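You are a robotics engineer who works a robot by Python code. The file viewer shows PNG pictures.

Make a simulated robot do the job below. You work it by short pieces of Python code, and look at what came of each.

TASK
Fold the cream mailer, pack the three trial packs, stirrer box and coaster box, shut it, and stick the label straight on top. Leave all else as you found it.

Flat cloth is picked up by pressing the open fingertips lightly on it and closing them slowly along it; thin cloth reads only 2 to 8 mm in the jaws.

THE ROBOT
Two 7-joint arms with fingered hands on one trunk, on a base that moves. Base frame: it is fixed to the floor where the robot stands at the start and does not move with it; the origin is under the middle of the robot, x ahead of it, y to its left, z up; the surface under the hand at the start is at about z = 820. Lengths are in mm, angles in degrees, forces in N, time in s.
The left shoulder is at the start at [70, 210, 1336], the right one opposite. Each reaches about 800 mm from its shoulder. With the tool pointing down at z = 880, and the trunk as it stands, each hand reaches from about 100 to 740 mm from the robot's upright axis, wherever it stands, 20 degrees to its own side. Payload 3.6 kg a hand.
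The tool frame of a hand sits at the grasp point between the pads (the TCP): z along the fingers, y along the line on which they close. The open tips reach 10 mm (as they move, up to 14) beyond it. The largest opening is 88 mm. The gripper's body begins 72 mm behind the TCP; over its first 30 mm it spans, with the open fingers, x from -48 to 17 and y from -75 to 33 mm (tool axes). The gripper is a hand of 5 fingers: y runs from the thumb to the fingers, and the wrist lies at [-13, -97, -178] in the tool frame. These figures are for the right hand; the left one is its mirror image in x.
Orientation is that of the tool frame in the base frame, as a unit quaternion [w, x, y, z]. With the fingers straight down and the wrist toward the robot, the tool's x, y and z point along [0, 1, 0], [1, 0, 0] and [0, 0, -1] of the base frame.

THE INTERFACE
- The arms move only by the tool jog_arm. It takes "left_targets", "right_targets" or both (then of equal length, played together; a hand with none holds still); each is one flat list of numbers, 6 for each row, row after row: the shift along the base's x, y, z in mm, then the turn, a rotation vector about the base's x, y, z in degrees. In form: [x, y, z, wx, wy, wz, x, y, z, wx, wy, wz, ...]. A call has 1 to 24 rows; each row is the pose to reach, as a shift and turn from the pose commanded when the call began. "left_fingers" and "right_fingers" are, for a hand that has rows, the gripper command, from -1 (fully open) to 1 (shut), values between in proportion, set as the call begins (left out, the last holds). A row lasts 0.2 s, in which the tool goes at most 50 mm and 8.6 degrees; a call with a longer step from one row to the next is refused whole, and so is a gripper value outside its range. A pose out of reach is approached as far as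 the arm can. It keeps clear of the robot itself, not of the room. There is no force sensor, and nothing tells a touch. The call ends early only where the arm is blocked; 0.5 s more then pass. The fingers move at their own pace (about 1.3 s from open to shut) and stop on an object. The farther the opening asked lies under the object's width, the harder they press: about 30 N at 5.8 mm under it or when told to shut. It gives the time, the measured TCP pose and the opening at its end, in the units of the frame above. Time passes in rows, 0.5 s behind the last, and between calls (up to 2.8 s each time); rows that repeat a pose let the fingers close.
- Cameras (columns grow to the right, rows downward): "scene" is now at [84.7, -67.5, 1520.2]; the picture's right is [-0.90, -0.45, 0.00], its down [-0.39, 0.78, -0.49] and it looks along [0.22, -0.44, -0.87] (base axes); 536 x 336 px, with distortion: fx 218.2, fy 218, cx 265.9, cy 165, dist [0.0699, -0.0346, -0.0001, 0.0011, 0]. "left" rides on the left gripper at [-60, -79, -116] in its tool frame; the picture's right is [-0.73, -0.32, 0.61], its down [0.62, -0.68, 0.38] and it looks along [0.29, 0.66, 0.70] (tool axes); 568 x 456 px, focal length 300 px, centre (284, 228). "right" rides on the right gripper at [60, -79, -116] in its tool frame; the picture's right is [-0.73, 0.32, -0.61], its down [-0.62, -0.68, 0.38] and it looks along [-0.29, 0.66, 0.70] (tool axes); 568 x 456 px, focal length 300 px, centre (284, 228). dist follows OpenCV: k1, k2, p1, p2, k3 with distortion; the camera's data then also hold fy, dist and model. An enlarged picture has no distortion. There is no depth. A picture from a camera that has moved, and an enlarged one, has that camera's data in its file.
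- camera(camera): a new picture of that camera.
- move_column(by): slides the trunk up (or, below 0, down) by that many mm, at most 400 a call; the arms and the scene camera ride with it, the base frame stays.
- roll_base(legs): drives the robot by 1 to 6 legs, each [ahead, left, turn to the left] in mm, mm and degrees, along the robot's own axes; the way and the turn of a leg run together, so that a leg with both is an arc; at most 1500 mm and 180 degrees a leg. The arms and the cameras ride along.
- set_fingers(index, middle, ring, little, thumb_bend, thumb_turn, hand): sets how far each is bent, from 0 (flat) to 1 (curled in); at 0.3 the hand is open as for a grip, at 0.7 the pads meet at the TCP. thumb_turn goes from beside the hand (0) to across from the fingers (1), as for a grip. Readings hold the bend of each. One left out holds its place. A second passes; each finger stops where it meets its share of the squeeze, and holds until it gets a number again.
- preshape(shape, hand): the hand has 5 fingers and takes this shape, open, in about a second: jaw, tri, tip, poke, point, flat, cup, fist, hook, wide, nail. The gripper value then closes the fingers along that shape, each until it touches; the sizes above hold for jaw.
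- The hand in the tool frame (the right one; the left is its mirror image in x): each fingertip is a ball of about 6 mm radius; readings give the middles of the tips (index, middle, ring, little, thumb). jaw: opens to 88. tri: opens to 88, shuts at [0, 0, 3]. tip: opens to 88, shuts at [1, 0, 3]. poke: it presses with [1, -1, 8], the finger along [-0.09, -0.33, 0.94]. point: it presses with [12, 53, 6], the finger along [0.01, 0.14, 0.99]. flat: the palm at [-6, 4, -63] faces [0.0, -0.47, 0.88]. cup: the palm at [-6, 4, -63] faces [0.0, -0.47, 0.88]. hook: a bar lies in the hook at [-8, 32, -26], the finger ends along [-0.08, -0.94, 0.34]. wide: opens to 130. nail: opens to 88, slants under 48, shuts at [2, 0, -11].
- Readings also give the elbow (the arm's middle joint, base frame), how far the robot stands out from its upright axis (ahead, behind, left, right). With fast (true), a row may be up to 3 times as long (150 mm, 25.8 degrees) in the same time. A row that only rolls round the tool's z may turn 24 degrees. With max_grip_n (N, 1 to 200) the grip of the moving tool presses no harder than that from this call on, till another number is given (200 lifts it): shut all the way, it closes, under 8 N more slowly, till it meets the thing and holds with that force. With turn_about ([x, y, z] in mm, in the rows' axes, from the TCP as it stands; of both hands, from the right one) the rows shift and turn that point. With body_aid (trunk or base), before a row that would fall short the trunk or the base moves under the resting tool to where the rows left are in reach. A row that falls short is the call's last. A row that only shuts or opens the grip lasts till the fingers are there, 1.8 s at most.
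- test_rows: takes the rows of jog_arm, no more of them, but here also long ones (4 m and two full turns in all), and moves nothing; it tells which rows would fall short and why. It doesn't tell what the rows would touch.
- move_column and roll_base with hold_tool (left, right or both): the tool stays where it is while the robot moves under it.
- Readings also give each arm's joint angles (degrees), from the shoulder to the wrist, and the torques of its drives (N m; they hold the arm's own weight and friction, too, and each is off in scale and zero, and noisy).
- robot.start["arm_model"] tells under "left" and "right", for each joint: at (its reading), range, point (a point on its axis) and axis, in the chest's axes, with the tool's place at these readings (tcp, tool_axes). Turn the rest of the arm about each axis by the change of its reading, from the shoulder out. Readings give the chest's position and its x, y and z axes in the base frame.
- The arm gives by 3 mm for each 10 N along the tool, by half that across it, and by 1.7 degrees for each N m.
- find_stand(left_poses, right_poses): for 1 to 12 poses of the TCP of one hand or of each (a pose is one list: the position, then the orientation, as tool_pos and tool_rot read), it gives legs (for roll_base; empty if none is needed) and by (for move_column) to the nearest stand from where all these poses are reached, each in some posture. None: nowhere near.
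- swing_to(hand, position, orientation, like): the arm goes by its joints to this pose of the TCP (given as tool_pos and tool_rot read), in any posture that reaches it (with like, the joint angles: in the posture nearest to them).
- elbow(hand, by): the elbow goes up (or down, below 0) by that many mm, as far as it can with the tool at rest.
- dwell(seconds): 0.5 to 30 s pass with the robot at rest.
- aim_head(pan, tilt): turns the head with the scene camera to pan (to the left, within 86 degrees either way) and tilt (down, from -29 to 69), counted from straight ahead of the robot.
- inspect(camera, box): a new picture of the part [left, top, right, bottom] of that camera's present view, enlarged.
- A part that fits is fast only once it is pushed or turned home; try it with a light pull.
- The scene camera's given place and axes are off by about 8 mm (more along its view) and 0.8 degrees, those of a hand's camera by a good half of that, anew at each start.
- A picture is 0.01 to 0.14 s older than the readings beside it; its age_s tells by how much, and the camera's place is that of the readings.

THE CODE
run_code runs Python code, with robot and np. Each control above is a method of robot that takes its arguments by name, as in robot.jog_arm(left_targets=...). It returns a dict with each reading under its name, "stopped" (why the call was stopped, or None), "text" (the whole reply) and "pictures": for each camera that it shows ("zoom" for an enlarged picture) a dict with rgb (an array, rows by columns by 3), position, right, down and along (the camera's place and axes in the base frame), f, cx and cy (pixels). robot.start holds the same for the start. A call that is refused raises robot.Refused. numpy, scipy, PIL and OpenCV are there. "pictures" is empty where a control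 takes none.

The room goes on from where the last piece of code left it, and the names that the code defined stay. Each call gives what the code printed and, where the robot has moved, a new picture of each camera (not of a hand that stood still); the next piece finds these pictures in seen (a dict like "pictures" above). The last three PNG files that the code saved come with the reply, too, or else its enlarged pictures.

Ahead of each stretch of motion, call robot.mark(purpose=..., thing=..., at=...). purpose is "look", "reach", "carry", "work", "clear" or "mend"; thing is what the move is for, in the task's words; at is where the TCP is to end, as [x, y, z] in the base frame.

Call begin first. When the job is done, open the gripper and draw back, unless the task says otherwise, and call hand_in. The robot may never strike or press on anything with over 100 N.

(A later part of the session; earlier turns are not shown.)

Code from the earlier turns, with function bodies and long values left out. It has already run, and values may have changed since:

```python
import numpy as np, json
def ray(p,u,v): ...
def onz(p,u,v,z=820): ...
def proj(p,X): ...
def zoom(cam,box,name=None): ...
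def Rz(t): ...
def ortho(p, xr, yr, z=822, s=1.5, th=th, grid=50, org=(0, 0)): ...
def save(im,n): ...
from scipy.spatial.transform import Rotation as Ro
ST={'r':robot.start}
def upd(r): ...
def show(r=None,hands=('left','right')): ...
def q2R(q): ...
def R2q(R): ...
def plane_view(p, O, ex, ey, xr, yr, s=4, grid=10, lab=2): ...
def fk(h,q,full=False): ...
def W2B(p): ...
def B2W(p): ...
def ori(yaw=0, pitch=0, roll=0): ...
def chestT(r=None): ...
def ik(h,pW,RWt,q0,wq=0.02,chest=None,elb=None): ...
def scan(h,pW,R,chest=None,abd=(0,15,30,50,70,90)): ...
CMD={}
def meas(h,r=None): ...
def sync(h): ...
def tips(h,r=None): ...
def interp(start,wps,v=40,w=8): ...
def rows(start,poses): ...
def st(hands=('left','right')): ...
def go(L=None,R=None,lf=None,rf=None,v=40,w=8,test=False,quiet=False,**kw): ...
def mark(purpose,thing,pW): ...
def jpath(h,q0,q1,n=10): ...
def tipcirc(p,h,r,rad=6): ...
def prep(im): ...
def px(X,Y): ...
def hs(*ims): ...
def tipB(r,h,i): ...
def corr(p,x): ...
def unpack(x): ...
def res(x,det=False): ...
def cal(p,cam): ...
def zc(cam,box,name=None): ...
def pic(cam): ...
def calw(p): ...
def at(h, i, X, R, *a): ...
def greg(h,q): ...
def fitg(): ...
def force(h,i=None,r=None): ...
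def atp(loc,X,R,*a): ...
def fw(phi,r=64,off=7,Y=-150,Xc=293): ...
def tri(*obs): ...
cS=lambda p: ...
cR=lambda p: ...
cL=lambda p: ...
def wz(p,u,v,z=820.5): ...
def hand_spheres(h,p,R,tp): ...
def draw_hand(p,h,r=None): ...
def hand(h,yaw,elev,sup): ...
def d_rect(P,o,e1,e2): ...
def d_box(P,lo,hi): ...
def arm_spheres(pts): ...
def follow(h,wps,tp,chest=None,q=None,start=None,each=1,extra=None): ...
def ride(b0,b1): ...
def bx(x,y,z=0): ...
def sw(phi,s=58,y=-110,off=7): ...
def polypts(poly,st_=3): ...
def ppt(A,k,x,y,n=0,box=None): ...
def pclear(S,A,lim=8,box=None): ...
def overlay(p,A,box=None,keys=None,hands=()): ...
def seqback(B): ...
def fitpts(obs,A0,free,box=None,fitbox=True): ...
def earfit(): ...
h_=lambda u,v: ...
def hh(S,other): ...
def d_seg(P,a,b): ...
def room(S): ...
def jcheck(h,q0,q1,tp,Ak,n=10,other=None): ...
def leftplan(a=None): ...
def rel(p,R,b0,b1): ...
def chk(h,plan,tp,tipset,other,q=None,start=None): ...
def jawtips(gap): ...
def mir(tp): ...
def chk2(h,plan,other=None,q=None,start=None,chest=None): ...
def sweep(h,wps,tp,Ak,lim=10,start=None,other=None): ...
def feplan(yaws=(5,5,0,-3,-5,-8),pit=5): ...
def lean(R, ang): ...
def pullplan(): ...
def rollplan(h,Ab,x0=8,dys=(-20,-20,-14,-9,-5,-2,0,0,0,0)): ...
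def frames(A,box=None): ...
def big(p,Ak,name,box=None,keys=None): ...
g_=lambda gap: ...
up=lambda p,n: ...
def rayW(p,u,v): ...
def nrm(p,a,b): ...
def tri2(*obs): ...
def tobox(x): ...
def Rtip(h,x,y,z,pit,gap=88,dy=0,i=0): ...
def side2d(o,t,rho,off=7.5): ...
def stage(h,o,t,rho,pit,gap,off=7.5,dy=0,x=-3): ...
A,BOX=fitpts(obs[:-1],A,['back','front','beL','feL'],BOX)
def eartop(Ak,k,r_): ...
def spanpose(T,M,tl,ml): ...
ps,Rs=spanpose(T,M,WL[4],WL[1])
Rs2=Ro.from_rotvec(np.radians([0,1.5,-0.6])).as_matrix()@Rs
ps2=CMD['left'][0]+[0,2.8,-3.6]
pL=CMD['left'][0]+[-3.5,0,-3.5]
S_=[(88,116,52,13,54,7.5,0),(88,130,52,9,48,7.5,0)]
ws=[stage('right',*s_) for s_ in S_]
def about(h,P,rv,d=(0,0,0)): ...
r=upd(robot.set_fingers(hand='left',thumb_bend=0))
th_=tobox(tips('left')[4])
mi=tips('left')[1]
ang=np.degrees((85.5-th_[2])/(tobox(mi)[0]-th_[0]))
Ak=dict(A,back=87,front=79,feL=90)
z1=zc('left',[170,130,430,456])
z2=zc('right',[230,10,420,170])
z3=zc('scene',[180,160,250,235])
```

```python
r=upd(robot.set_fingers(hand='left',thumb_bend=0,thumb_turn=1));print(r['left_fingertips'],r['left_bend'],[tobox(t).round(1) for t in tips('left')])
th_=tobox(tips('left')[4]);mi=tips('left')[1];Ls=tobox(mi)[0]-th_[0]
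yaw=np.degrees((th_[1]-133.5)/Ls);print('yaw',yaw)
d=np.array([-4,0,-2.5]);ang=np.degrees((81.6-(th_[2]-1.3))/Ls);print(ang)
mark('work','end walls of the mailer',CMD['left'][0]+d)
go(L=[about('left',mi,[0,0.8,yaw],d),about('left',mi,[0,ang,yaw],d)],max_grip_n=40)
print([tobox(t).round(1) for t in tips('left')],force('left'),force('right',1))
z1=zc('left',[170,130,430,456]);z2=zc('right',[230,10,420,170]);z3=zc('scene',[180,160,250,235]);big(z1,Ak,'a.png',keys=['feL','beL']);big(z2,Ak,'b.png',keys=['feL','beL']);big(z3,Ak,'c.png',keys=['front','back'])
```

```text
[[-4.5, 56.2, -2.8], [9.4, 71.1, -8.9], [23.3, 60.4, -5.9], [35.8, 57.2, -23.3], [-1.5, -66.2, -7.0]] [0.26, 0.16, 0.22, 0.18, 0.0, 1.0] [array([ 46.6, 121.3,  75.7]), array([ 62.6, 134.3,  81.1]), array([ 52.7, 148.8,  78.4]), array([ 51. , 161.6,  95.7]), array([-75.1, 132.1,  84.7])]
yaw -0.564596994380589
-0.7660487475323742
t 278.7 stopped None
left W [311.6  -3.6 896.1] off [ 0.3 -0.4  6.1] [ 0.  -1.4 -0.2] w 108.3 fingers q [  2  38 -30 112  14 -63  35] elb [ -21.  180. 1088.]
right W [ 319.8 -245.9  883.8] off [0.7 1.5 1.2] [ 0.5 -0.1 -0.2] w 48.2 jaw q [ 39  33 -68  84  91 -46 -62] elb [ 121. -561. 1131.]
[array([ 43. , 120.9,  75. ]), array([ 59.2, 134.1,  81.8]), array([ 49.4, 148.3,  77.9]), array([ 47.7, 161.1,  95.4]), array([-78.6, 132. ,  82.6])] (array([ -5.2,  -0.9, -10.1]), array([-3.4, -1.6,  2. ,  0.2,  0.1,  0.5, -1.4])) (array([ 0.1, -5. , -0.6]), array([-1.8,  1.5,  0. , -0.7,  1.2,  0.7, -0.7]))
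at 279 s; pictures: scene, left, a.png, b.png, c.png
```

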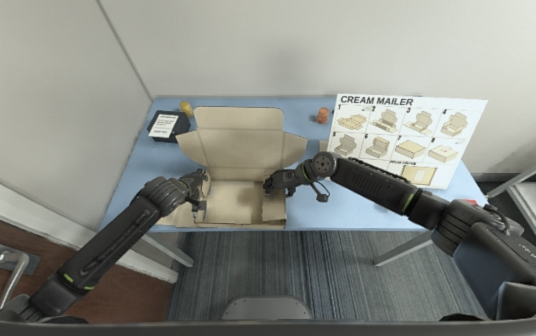

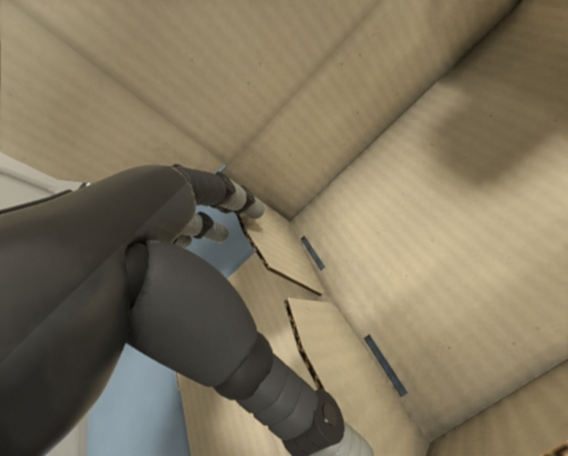

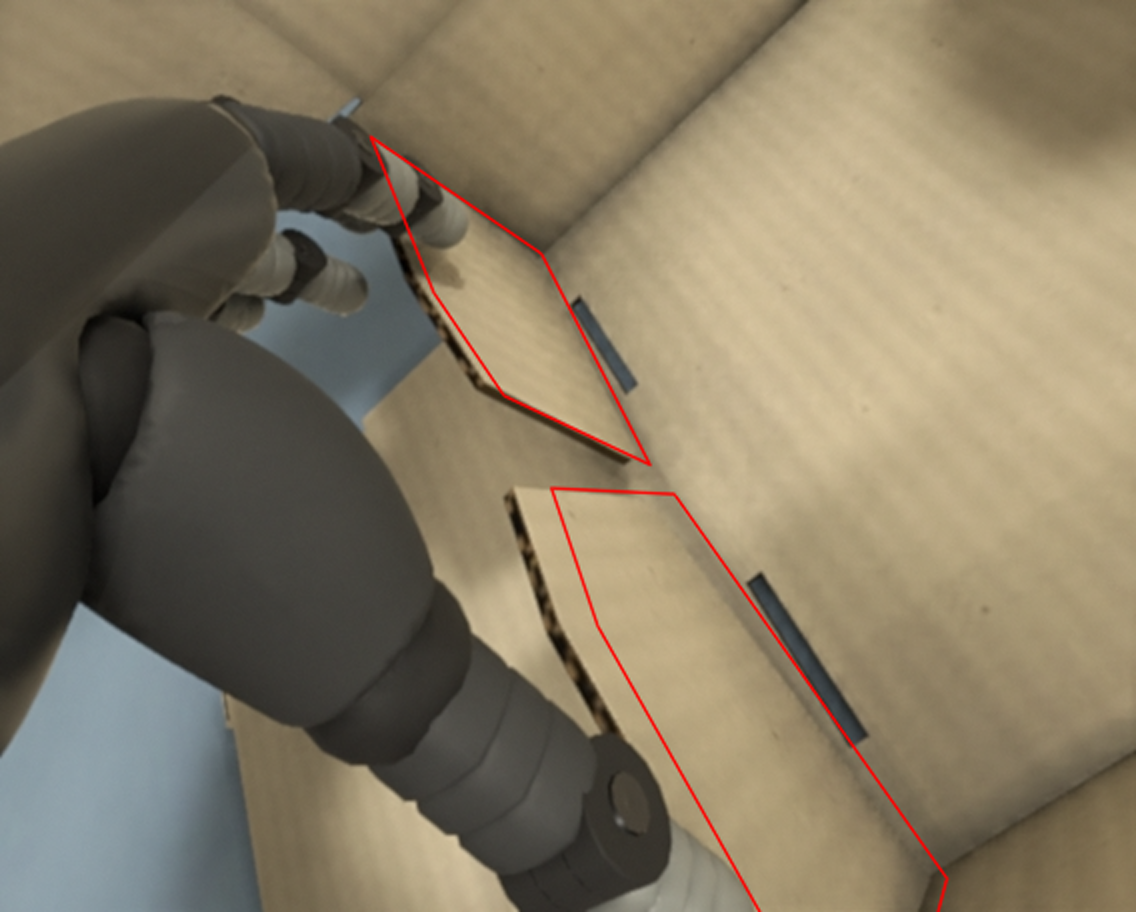

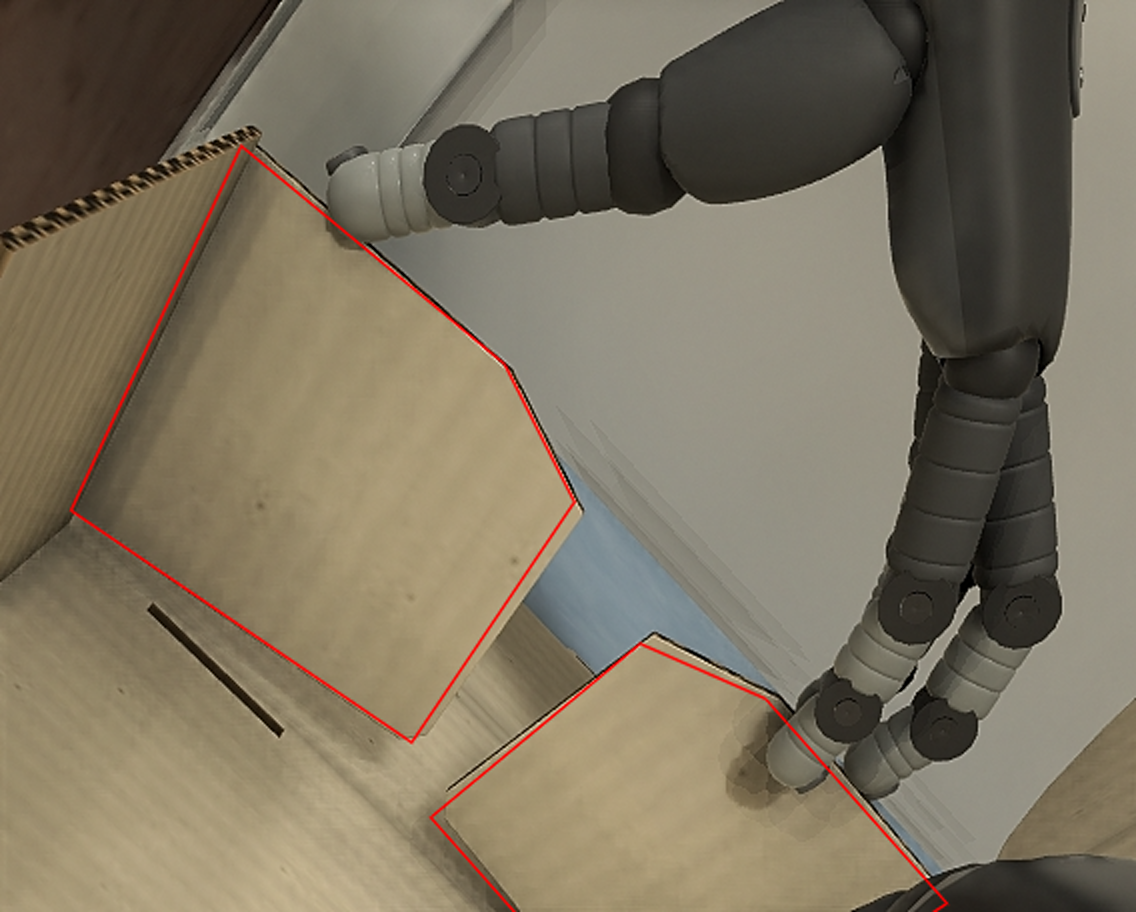

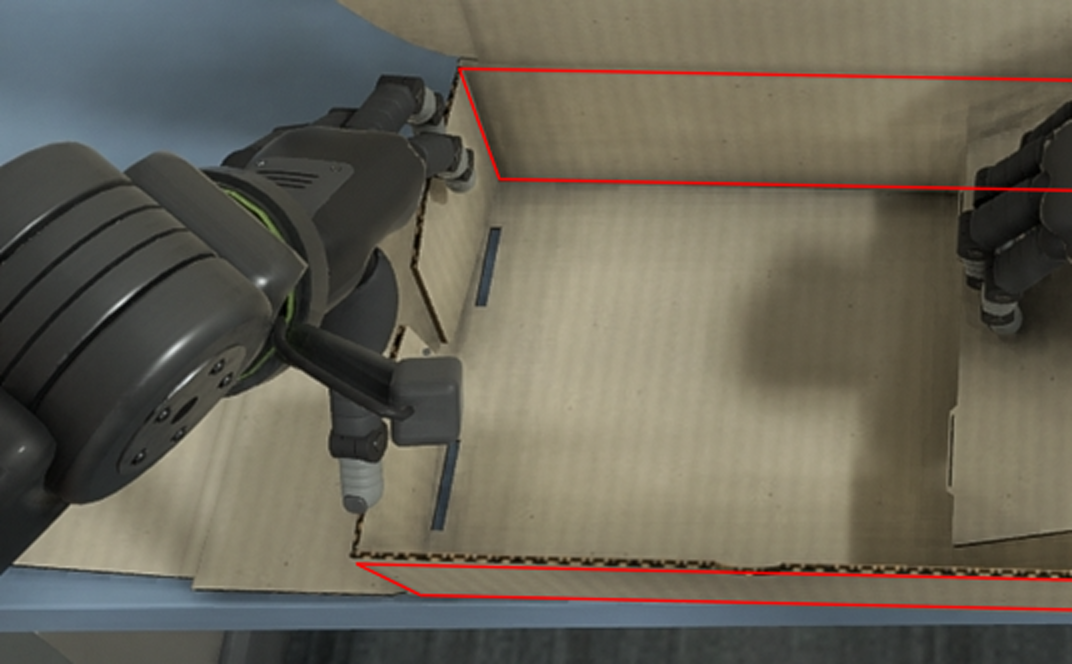

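```python
r=upd(robot.set_fingers(hand='left',thumb_bend=0.22));print(r['left_fingertips'],r['left_bend'],[tobox(t).round(1) for t in tips('left')],force('left'),force('right',1))
Ak=dict(A,back=87,front=87,feL=88)
z2=zc('right',[230,10,420,170]);z3=zc('scene',[180,160,250,235]);big(z2,Ak,'b.png',keys=['feL','beL']);big(z3,Ak,'c.png',keys=['front','back'])
```

```text
[[-4.5, 56.2, -2.8], [9.8, 71.1, -10.0], [23.3, 60.4, -5.9], [35.8, 57.2, -23.3], [-1.2, -54.4, -1.0]] [0.26, 0.15, 0.22, 0.18, 0.26, 0.96] [array([ 42.8, 120.9,  74.9]), array([ 59. , 134. ,  81.7]), array([ 49.2, 148.3,  77.8]), array([ 47.5, 161. ,  95.2]), array([-67.2, 132.6,  76. ])] (array([-6.2, -0.1, -8.3]), array([-3.8, -0.6,  3. , -0.2,  0.9,  0.9, -1.7])) (array([ 0.4, -3.5, -1.4]), array([-1.4,  1.1, -0. , -1.4,  1.6,  0.6, -0.9]))
at 280 s; pictures: scene, left, b.png, c.png
```

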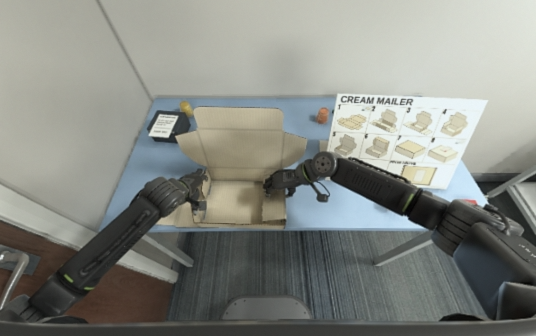

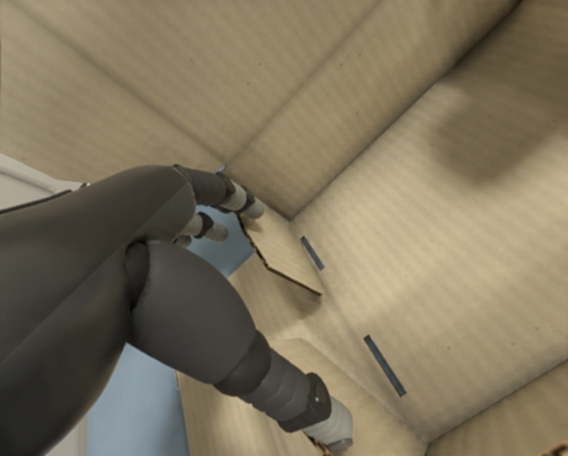

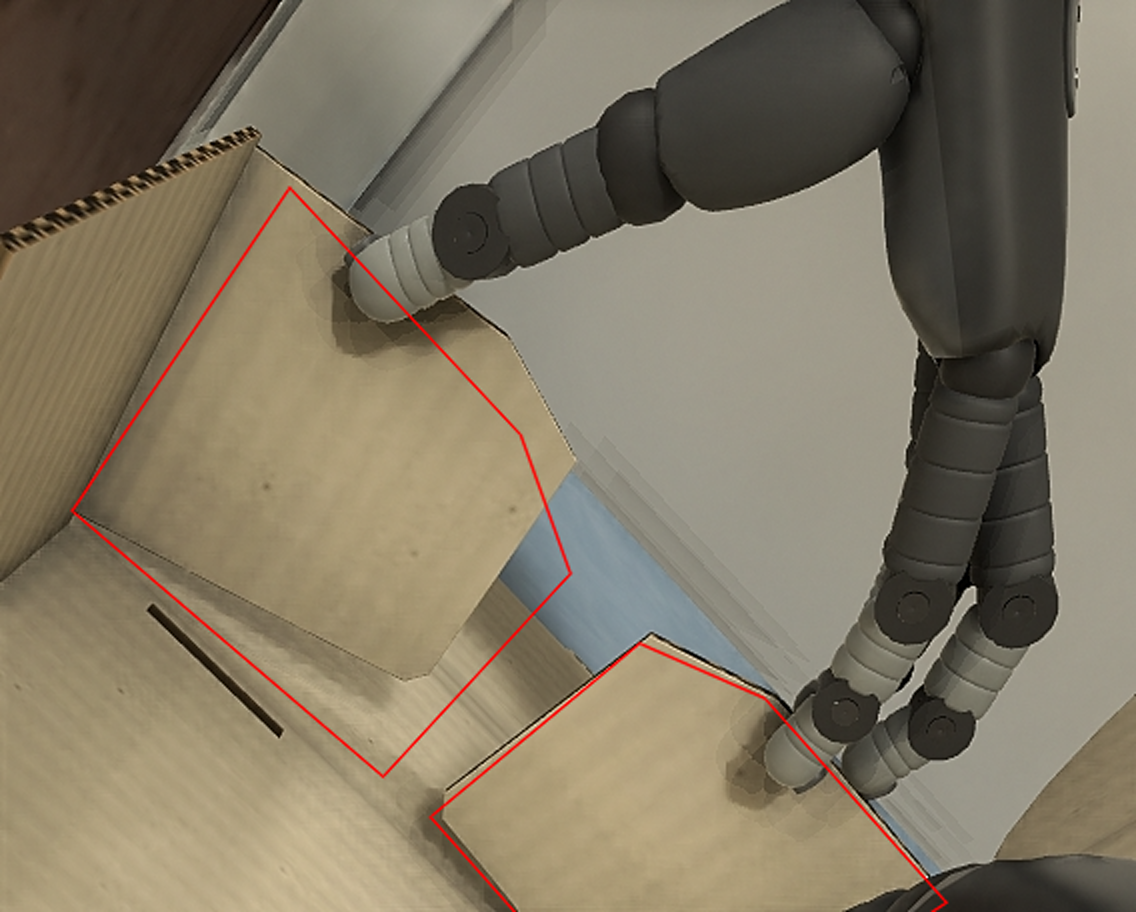

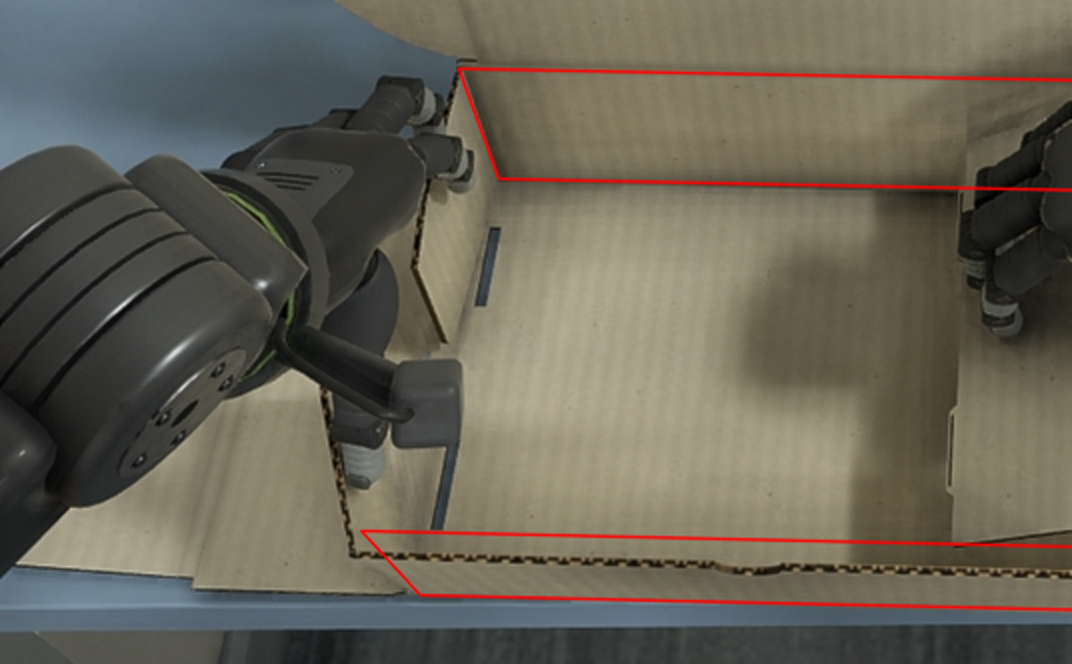

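```python
mark('mend','front wall of the mailer',CMD['left'][0]+[-23,-6,0])
r=upd(robot.preshape(shape='wide',hand='left'));print(r['left_fingertips'],[tobox(t).round(1) for t in tips('left')],force('left'));st(('left',))
mi=tips('left')[1];th_=tobox(tips('left')[4]);m_=tobox(mi);Ls=m_[0]-th_[0]
dx=35-m_[0];yaw=np.degrees((th_[1]-118)/Ls);ang=np.degrees(max(0,87.5-th_[2])/Ls);print(dx,yaw,ang)
Dx=Rz(np.radians(BOX['a']))@np.array([dx,0.6,-0.5])
go(L=[about('left',mi,[0,ang,yaw*.3],Dx*.2)+(5,),about('left',mi,[0,ang,yaw],Dx)+(5,)],R=[(CMD['right'][0]+[0,0,2],CMD['right'][1])],rf=g_(54))
print([tobox(t).round(1) for t in tips('left')],force('left'),force('right',1))
Ak=dict(A,back=87,front=80,feL=86)
z2=zc('right',[215,10,405,170]);z3=zc('scene',[180,160,250,235]);big(z2,Ak,'b.png',keys=['feL','beL','front']);big(z3,Ak,'c.png',keys=['front','back'])
```

```text
[[-5.4, 70.0, -12.9], [9.8, 75.2, -14.7], [23.6, 70.9, -13.9], [37.7, 64.6, -32.1], [-0.1, -70.7, -13.3]] [array([ 57.4, 119.5,  80.2]), array([ 63.8, 134.3,  81.8]), array([ 60.6, 148.4,  81.1]), array([ 56.1, 163. ,  99.4]), array([-82.4, 135.8,  86. ])] (array([-5.7, -0.5, -3.4]), array([-3.8, -1.9,  4.1, -0.7,  1.3,  0.5, -0.7]))
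t 281.3 stopped None
left W [311.9  -3.  892.3] off [0.6 0.2 2.3] [ 0.  -0.8 -0.3] w 129.8 wide q [  2  38 -30 112  14 -63  35] elb [ -21.  183. 1085.]
-28.801949305660138 6.986557099325987 0.5923043724414124
t 284.1 stopped None
left W [282.3 -12.  890.9] off [-0.9 -0.9  0.6] [-0.  -0.4 -0.1] w 129.5 wide q [ -3  35 -29 117   6 -69  43] elb [ -45.  172. 1075.]
right W [ 320.4 -248.1  884.4] off [ 1.3 -0.7 -0.2] [ 0.2 -0.1 -0.3] w 52.2 jaw q [ 39  33 -68  84  91 -46 -62] elb [ 120. -562. 1132.]
[array([ 29. , 118.5,  77.7]), array([ 28.7, 133.6,  76.1]), array([ 29.6, 146.6,  78.2]), array([ 22.6, 161.5,  96.8]), array([-111.5,  117.2,   85.7])] (array([-3.6, -1.1, -0.2]), array([-1.4, -1.6,  5.2, -1.2,  2.6,  0.3, -1.2])) (array([ 0.4, -2.6,  2.2]), array([-0.6,  0.5, -0. , -1.1,  1.1,  0.3, -0.6]))
at 284 s; pictures: scene, right, left, b.png, c.png
```

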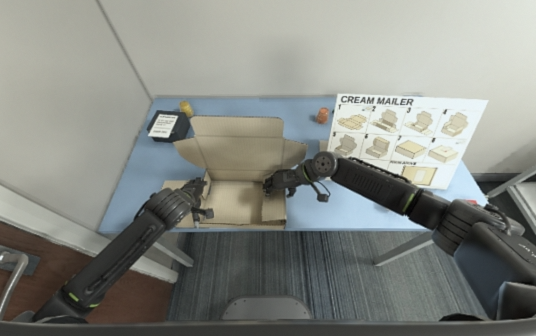

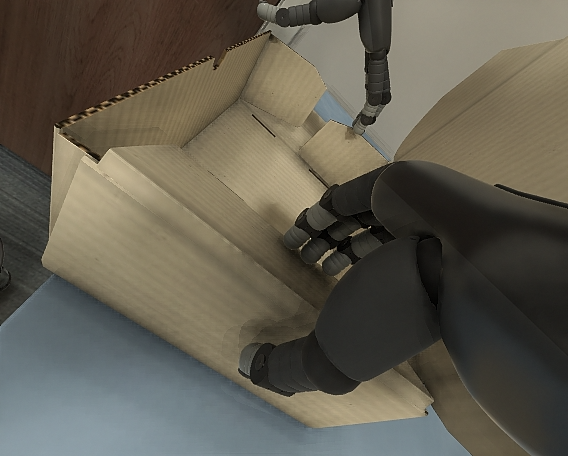

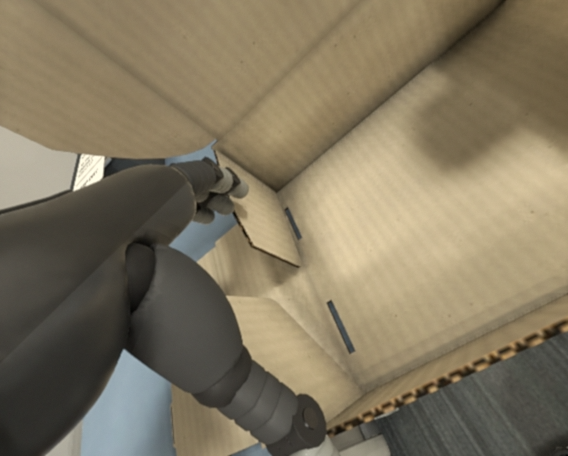

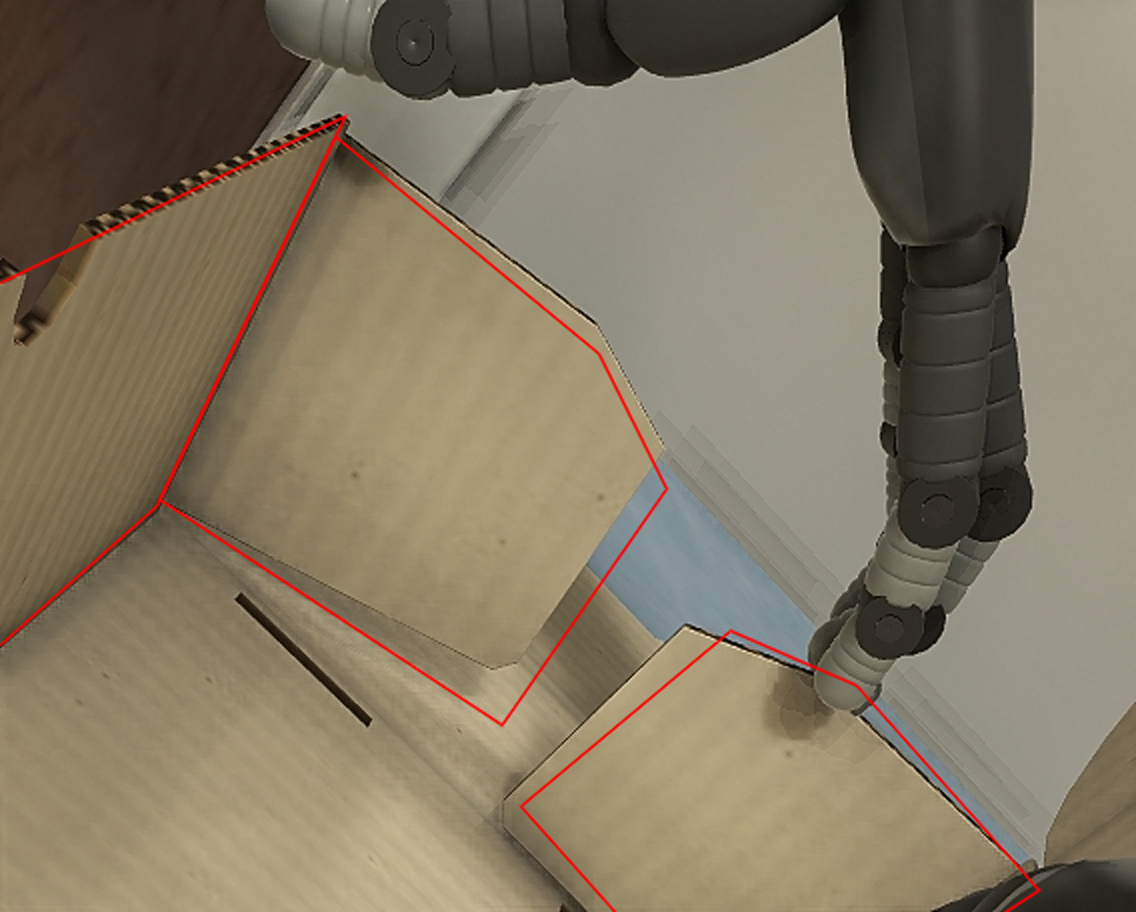

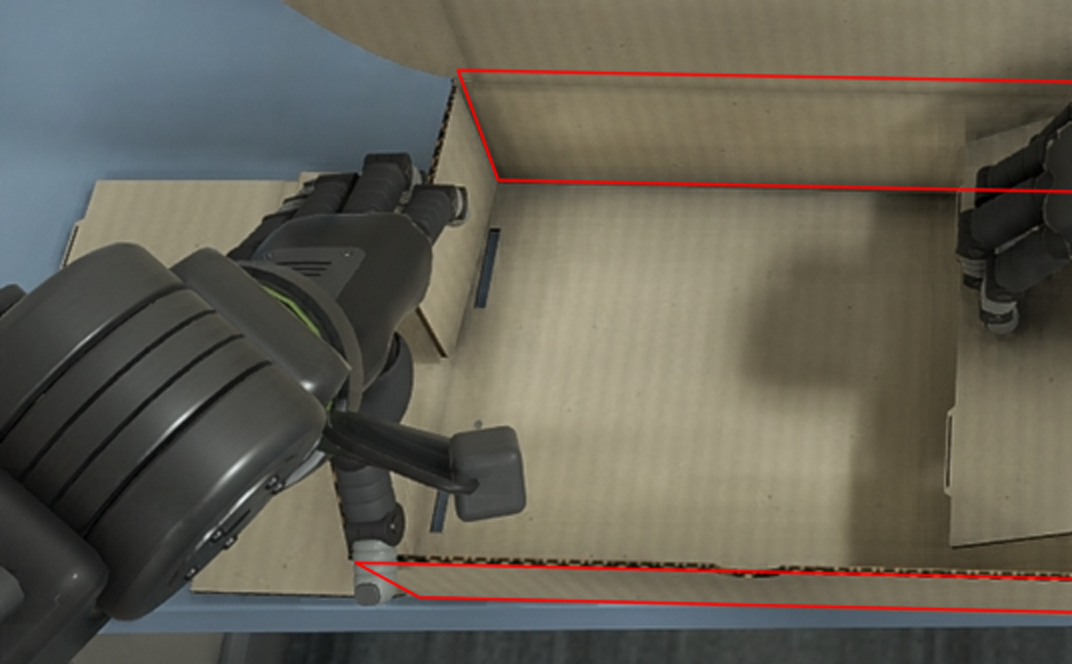

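```python
mark('work','front wall of the mailer',CMD['left'][0])
r=upd(robot.set_fingers(hand='left',thumb_bend=0.08,thumb_turn=1));print(r['left_fingertips'],r['left_bend'],[tobox(t).round(1) for t in tips('left')],force('left'),force('right',1))
Ak=dict(A,back=90,front=87,feL=72)
z2=zc('right',[215,10,405,170]);z3=zc('scene',[180,150,305,240]);big(z2,Ak,'b.png',keys=['feL','beL','front']);big(z3,Ak,'c.png',keys=['front','back'])
```

```text
[[-5.4, 70.0, -12.9], [10.5, 71.8, -11.4], [22.7, 71.9, -13.7], [37.7, 64.6, -32.1], [-0.9, -65.7, -6.0]] [0.13, 0.15, 0.12, 0.0, 0.05, 0.97] [array([ 29.1, 118.4,  77.9]), array([ 30. , 134.3,  76.2]), array([ 29.7, 146.6,  78.4]), array([ 22.7, 161.4,  97. ]), array([-106.9,  116.5,   78.4])] (array([-2.7, -1.3, -1.3]), array([-1.4, -1.3,  5. , -1.1,  2.6,  0.3, -0.9])) (array([ 0.1, -1.9,  2.1]), array([-1.6,  0.8,  0.3, -1.9,  1.8,  0.5, -0.9]))
at 285 s; pictures: scene, left, b.png, c.png
```

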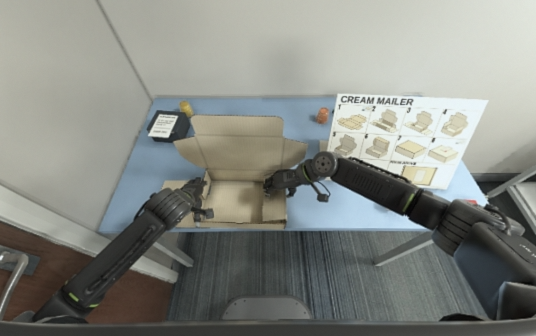

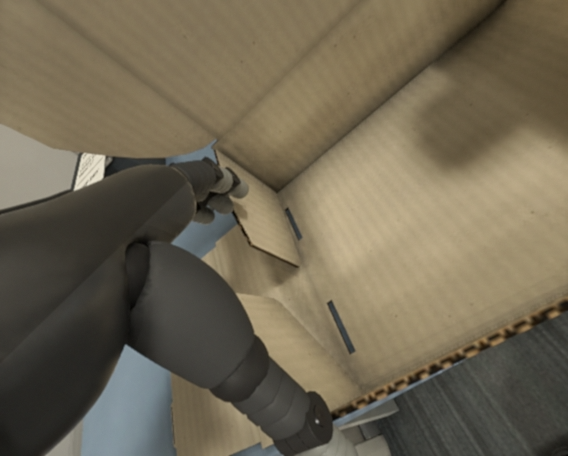

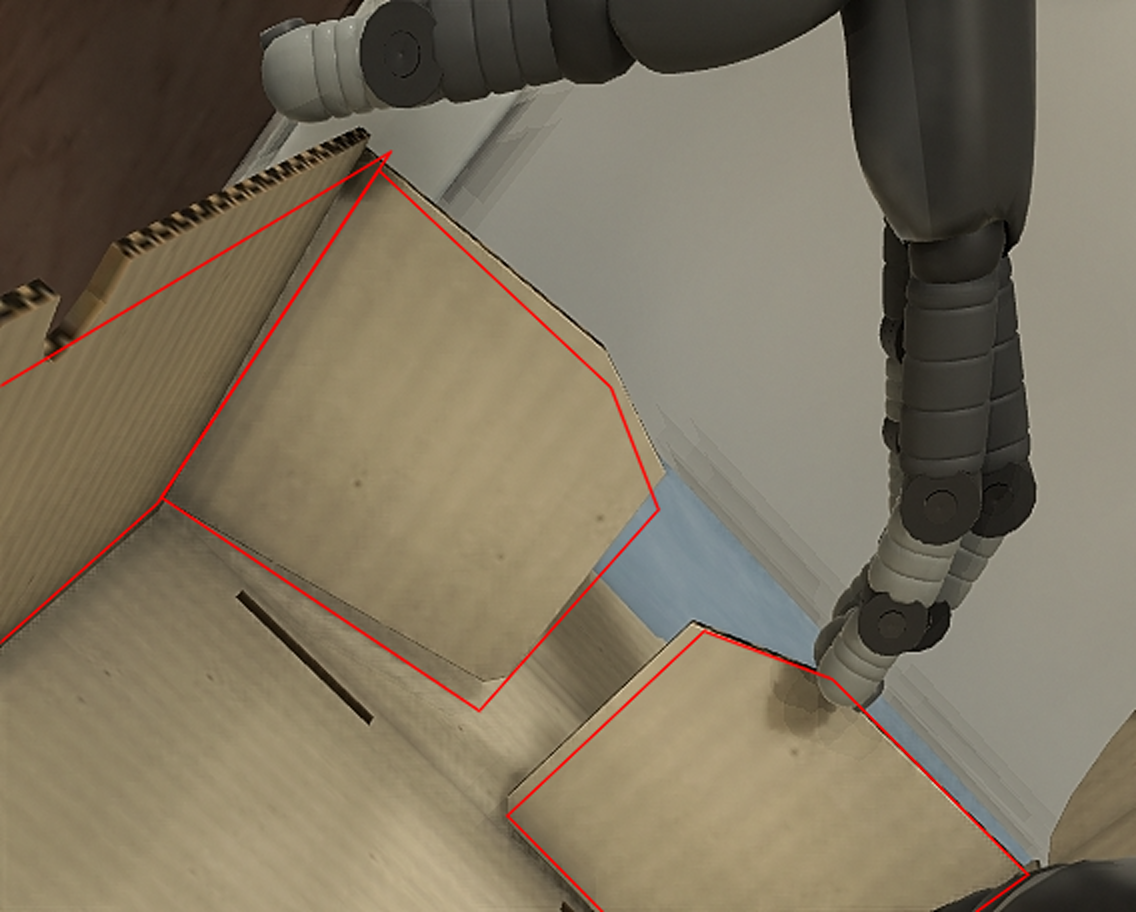

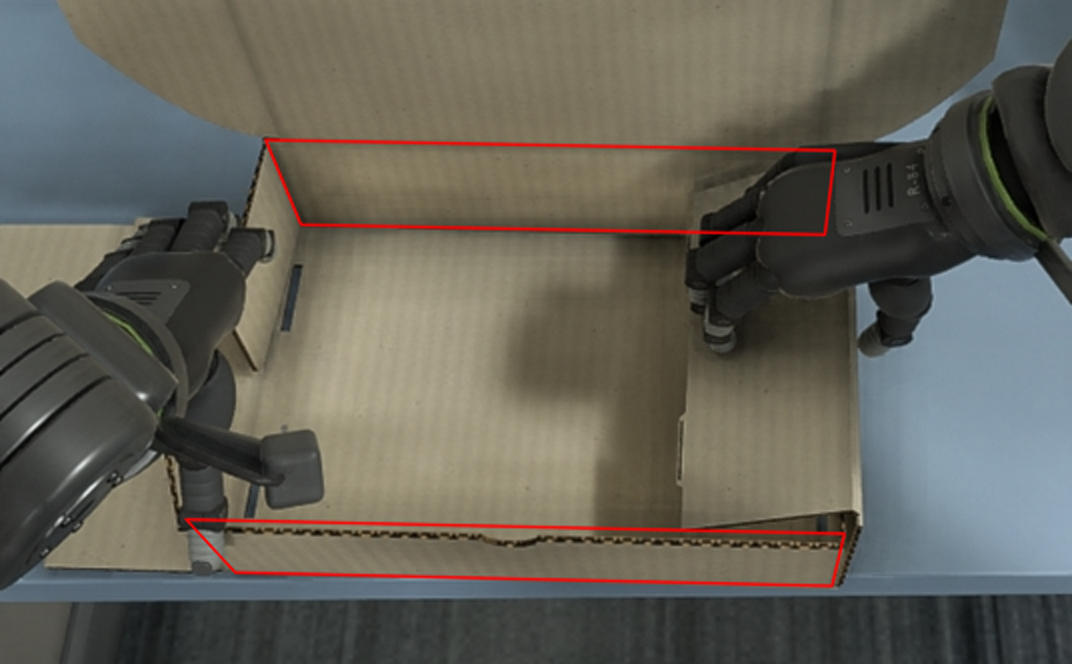

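```python
r=upd(robot.set_fingers(hand='left',thumb_bend=0.18));print(r['left_fingertips'],r['left_bend'],[tobox(t).round(1) for t in tips('left')],force('left'),force('right',1))
z2=zc('right',[215,10,405,170]);z3=zc('scene',[180,150,305,240]);big(z2,Ak,'b.png',keys=['feL','beL','front']);big(z3,Ak,'c.png',keys=['front','back'])
```

```text
[[-5.4, 70.0, -12.9], [10.5, 71.8, -11.4], [22.7, 71.9, -13.7], [37.7, 64.6, -32.1], [19.4, -55.2, -4.6]] [0.13, 0.15, 0.12, 0.0, 0.26, 1.0] [array([ 29.1, 118.2,  78.3]), array([ 30. , 134.1,  76.6]), array([ 29.7, 146.3,  78.8]), array([ 22.6, 161.2,  97.4]), array([-97.4, 137.2,  76. ])] (array([-3. , -1.2, -1.2]), array([-1.6, -2. ,  5. , -1.1,  2.3,  0.1, -0.5])) (array([-0.3, -2. ,  2.2]), array([-1.2,  0.3,  0.3, -2.2,  1.8,  0.3, -1. ]))
at 287 s; pictures: scene, left, b.png, c.png
```

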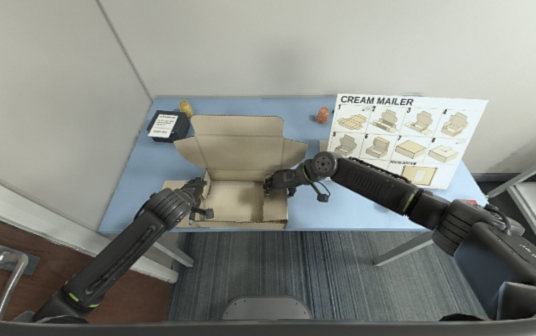

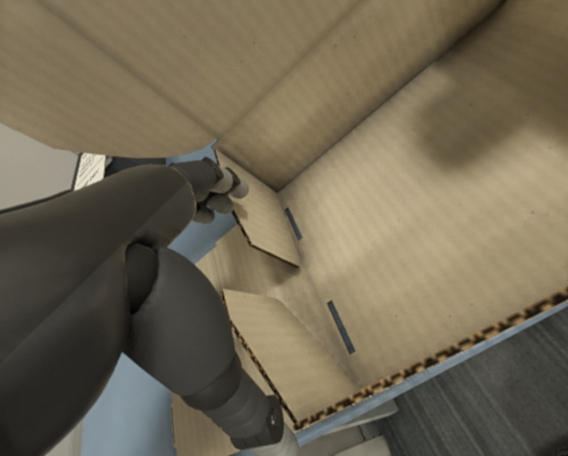

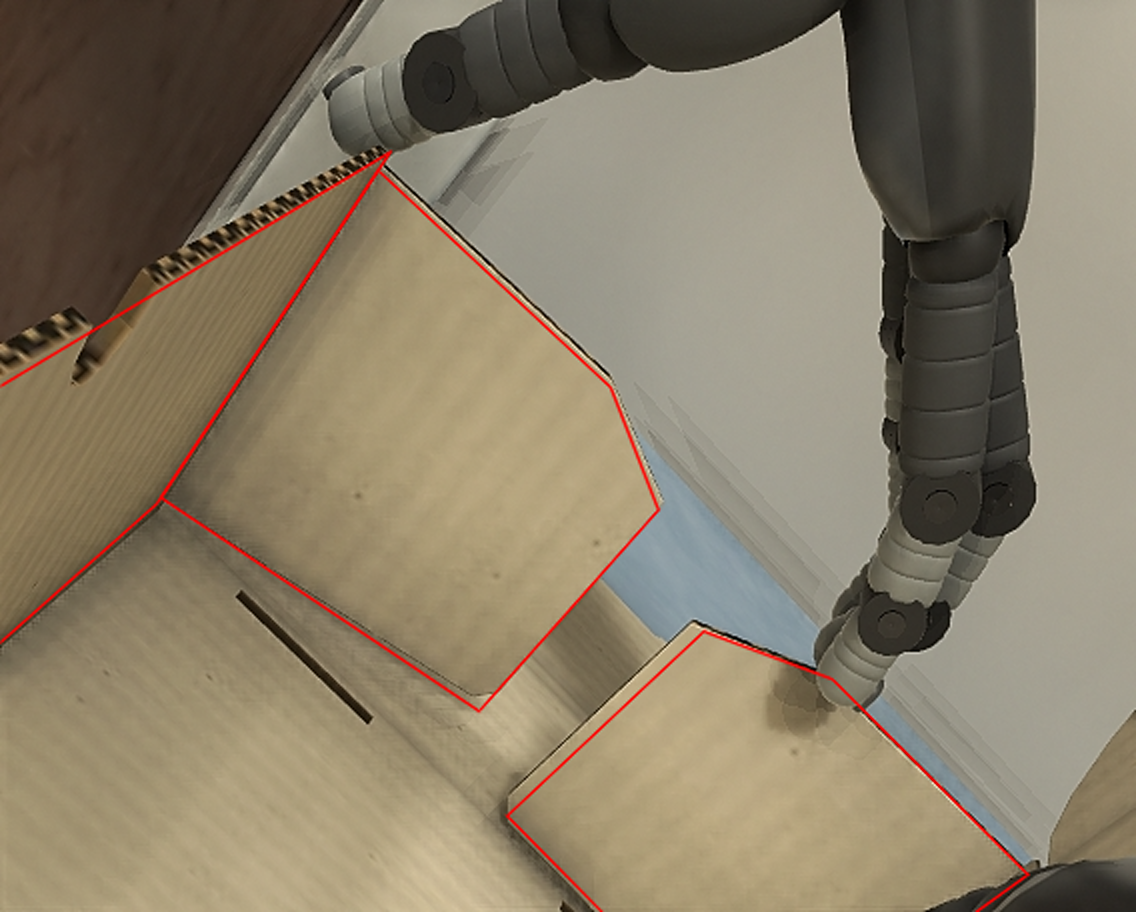

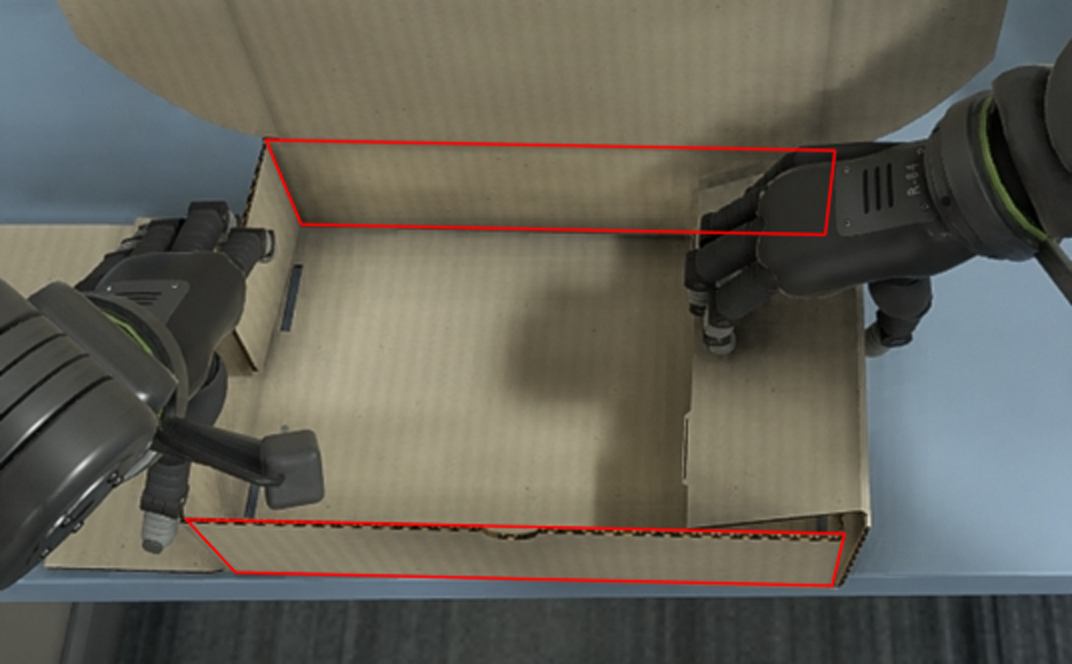

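```python
r=upd(robot.set_fingers(hand='left',thumb_bend=0.17,thumb_turn=1));print(r['left_fingertips'],r['left_bend'],[tobox(t).round(1) for t in tips('left')],force('left'))
S_=[(88,124,52,11,46,7.5,0),(88,136,52,8,42,7.5,0)]
ws=[stage('right',*s_) for s_ in S_]
for s_,(p,R) in zip(S_,ws): print(s_[:2],[tobox(p+R@t)[1:].round(1) for t in jawtips(s_[4])[[0,4]]])
mark('work','right side wall of the mailer',ws[-1][0])
go(R=[x+(6,) for x in ws],rf=g_(43));print(force('right',1),[tobox(t).round(1) for t in tips('right')],[tobox(t).round(1) for t in tips('left')])
z2=pic('right');z3=zc('scene',[180,150,305,240]);up(z2,'b.png');big(z3,Ak,'c.png',keys=['front','back'])
```

```text
[[-5.4, 70.0, -12.9], [10.5, 71.8, -11.4], [22.7, 71.9, -13.7], [37.7, 64.6, -32.1], [-2.6, -56.6, -1.1]] [0.13, 0.15, 0.12, 0.0, 0.19, 1.0] [array([ 29.2, 119.1,  78.4]), array([ 30.3, 135.1,  76.7]), array([ 30. , 147.3,  78.9]), array([ 23.1, 162.1,  97.6]), array([-97.9, 116.8,  73.3])] (array([-0.9, -6.8, -2.5]), array([-1.9, -1.2,  3.9, -0.7,  1.9,  0.7, -3. ]))
(88, 124) [array([-81.5,  59.8]), array([-139.5,   49.5])]
(88, 136) [array([-86.6,  49.7]), array([-141.3,   43. ])]
t 289.8 stopped None
left W [281.9 -12.  891.8] off [-1.3 -1.   1.5] [ 0.2 -0.7 -0.2] w 115.3 fingers q [ -3  35 -29 117   6 -69  43] elb [ -43.  173. 1076.]
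right W [ 319.4 -249.3  869.7] off [ 0.3 -1.8 -1. ] [-0.2 -0.  -0.3] w 33.8 jaw q [ 39  32 -69  82  90 -46 -62] elb [ 123. -555. 1130.]
(array([ 0.7,  0.8, -0. ]), array([-2.2,  1.1,  0.7, -1.7,  1.8,  0.5, -1.2])) [array([ -2.9, -94.1,  47.3]), array([ 10.9, -93.9,  47.4]), array([ 26. , -94.9,  50.3]), array([ 37.1, -96.1,  59.8]), array([   3.8, -136.2,   42.6])] [array([ 28.6, 118.3,  78.9]), array([ 29.6, 134.2,  77.3]), array([ 29.2, 146.4,  79.5]), array([ 22.2, 161.2,  98.2]), array([-102.8,  115.9,   73.9])]
at 290 s; pictures: scene, right, b.png, c.png
```

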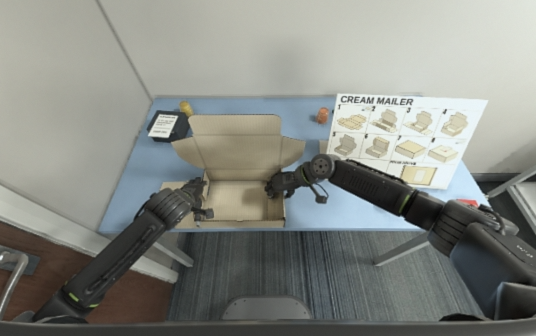

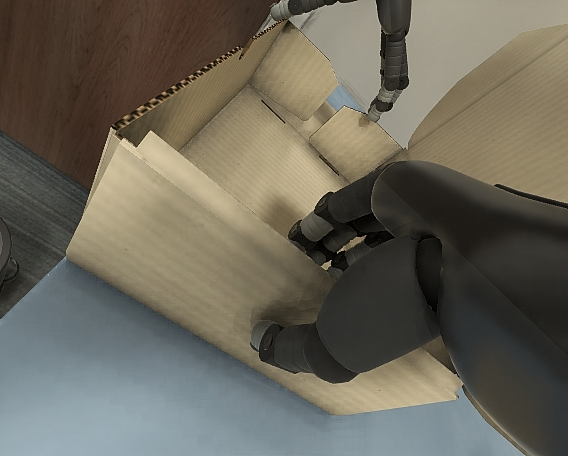

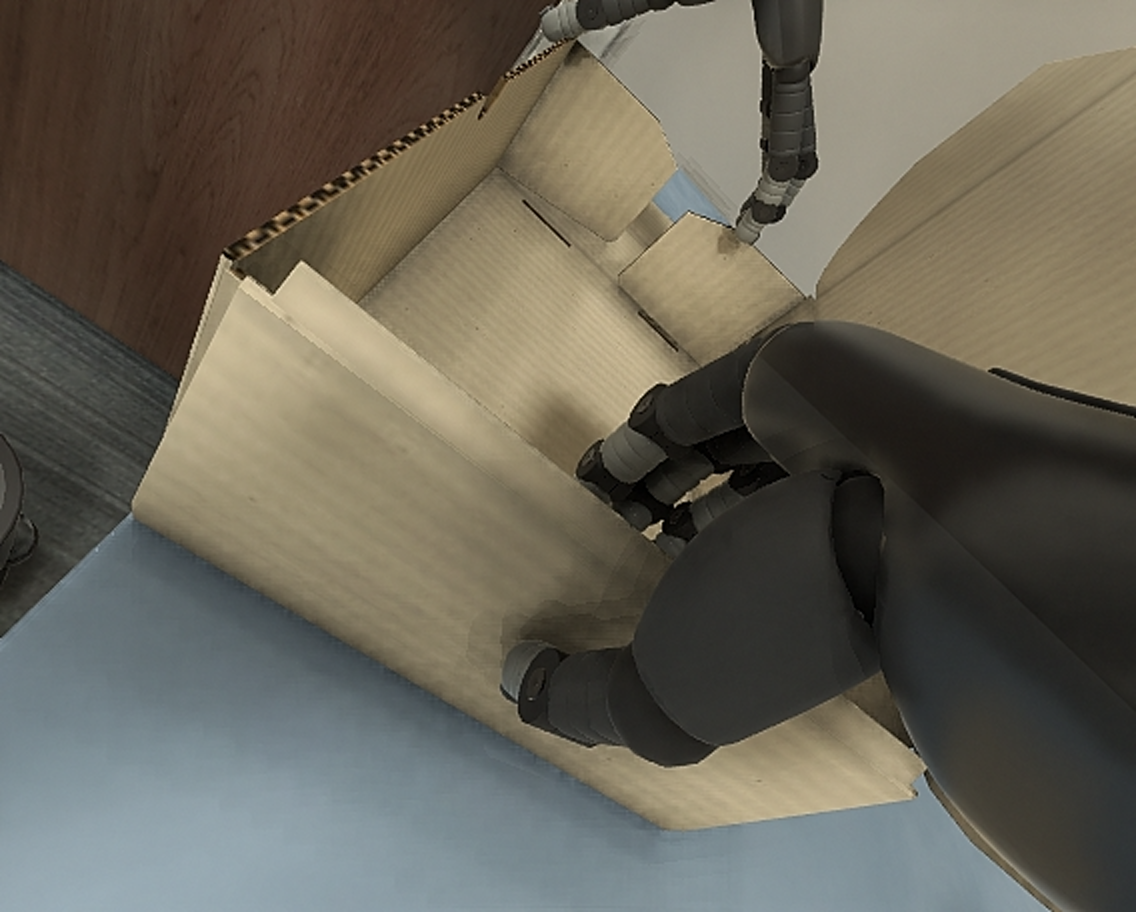

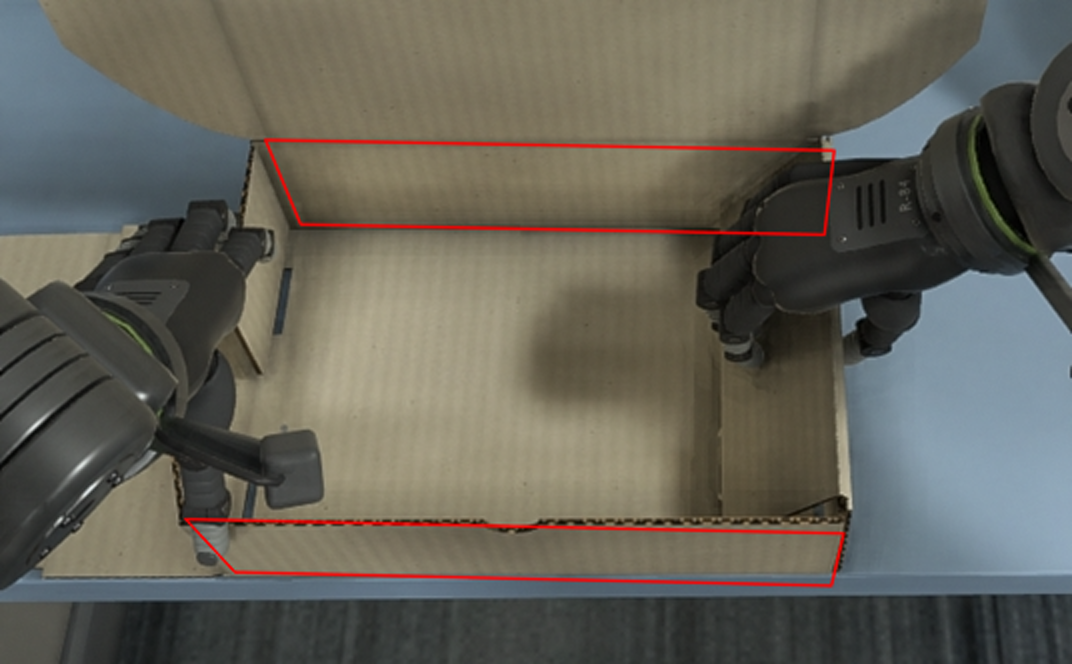

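```python
Rf=ori(90+BOX['a']+1,2)
go(R=[(bx(1,-121,35),ori(90+BOX['a']+.5,5),7)],rf=g_(26),quiet=True);print([tobox(t).round(1) for t in tips('right')],force('right'))
go(R=[(bx(1,-125.5,31),Rf,3),(bx(1,-125.5,31),Rf)],rf=1,max_grip_n=30)
print([tobox(t).round(1) for t in tips('right')],force('right'),force('left'))
z1=pic('left');z2=pic('right');z3=zc('scene',[250,160,305,235]);up(z1,'a.png');up(z2,'b.png');up(z3,'c.png')
```

```text
[array([  -1.4, -105.8,   33.1]), array([  12.5, -104.5,   34.7]), array([  26.2, -105.7,   36.8]), array([  40. , -106.9,   46.8]), array([   5.3, -134.3,   33.3])] (array([ 0.2, -3.1,  1. ]), array([-0.7, -0.4,  0.7, -1.2,  0.9, -0.2, -1.7]))
t 292.5 stopped None
left W [282.2 -11.9 891.5] off [-1.  -0.9  1.2] [-0.  -0.6 -0.2] w 114.6 fingers q [ -3  35 -29 117   6 -69  43] elb [ -43.  173. 1076.]
right W [ 318.1 -259.3  853.1] off [ 0.3 -0.1 -0.2] [-0.1 -0.   0.1] w 12.0 jaw q [ 40  31 -72  80  84 -47 -59] elb [ 128. -551. 1132.]
[array([  -1.7, -112.5,   29.1]), array([  10.5, -111.3,   28.6]), array([  24.3, -111. ,   30.9]), array([  37. , -112.2,   40.9]), array([   1.4, -129.6,   30.2])] (array([1.2, 0.2, 5.1]), array([-1.4,  1.3,  0.3,  1. ,  0.2,  0.2, -2.2])) (array([-4.5, -1.3, -0.2]), array([-2.8, -1.5,  4.9, -0.8,  2. ,  0.5, -0.9]))
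at 292 s; pictures: scene, right, a.png, b.png, c.png
```

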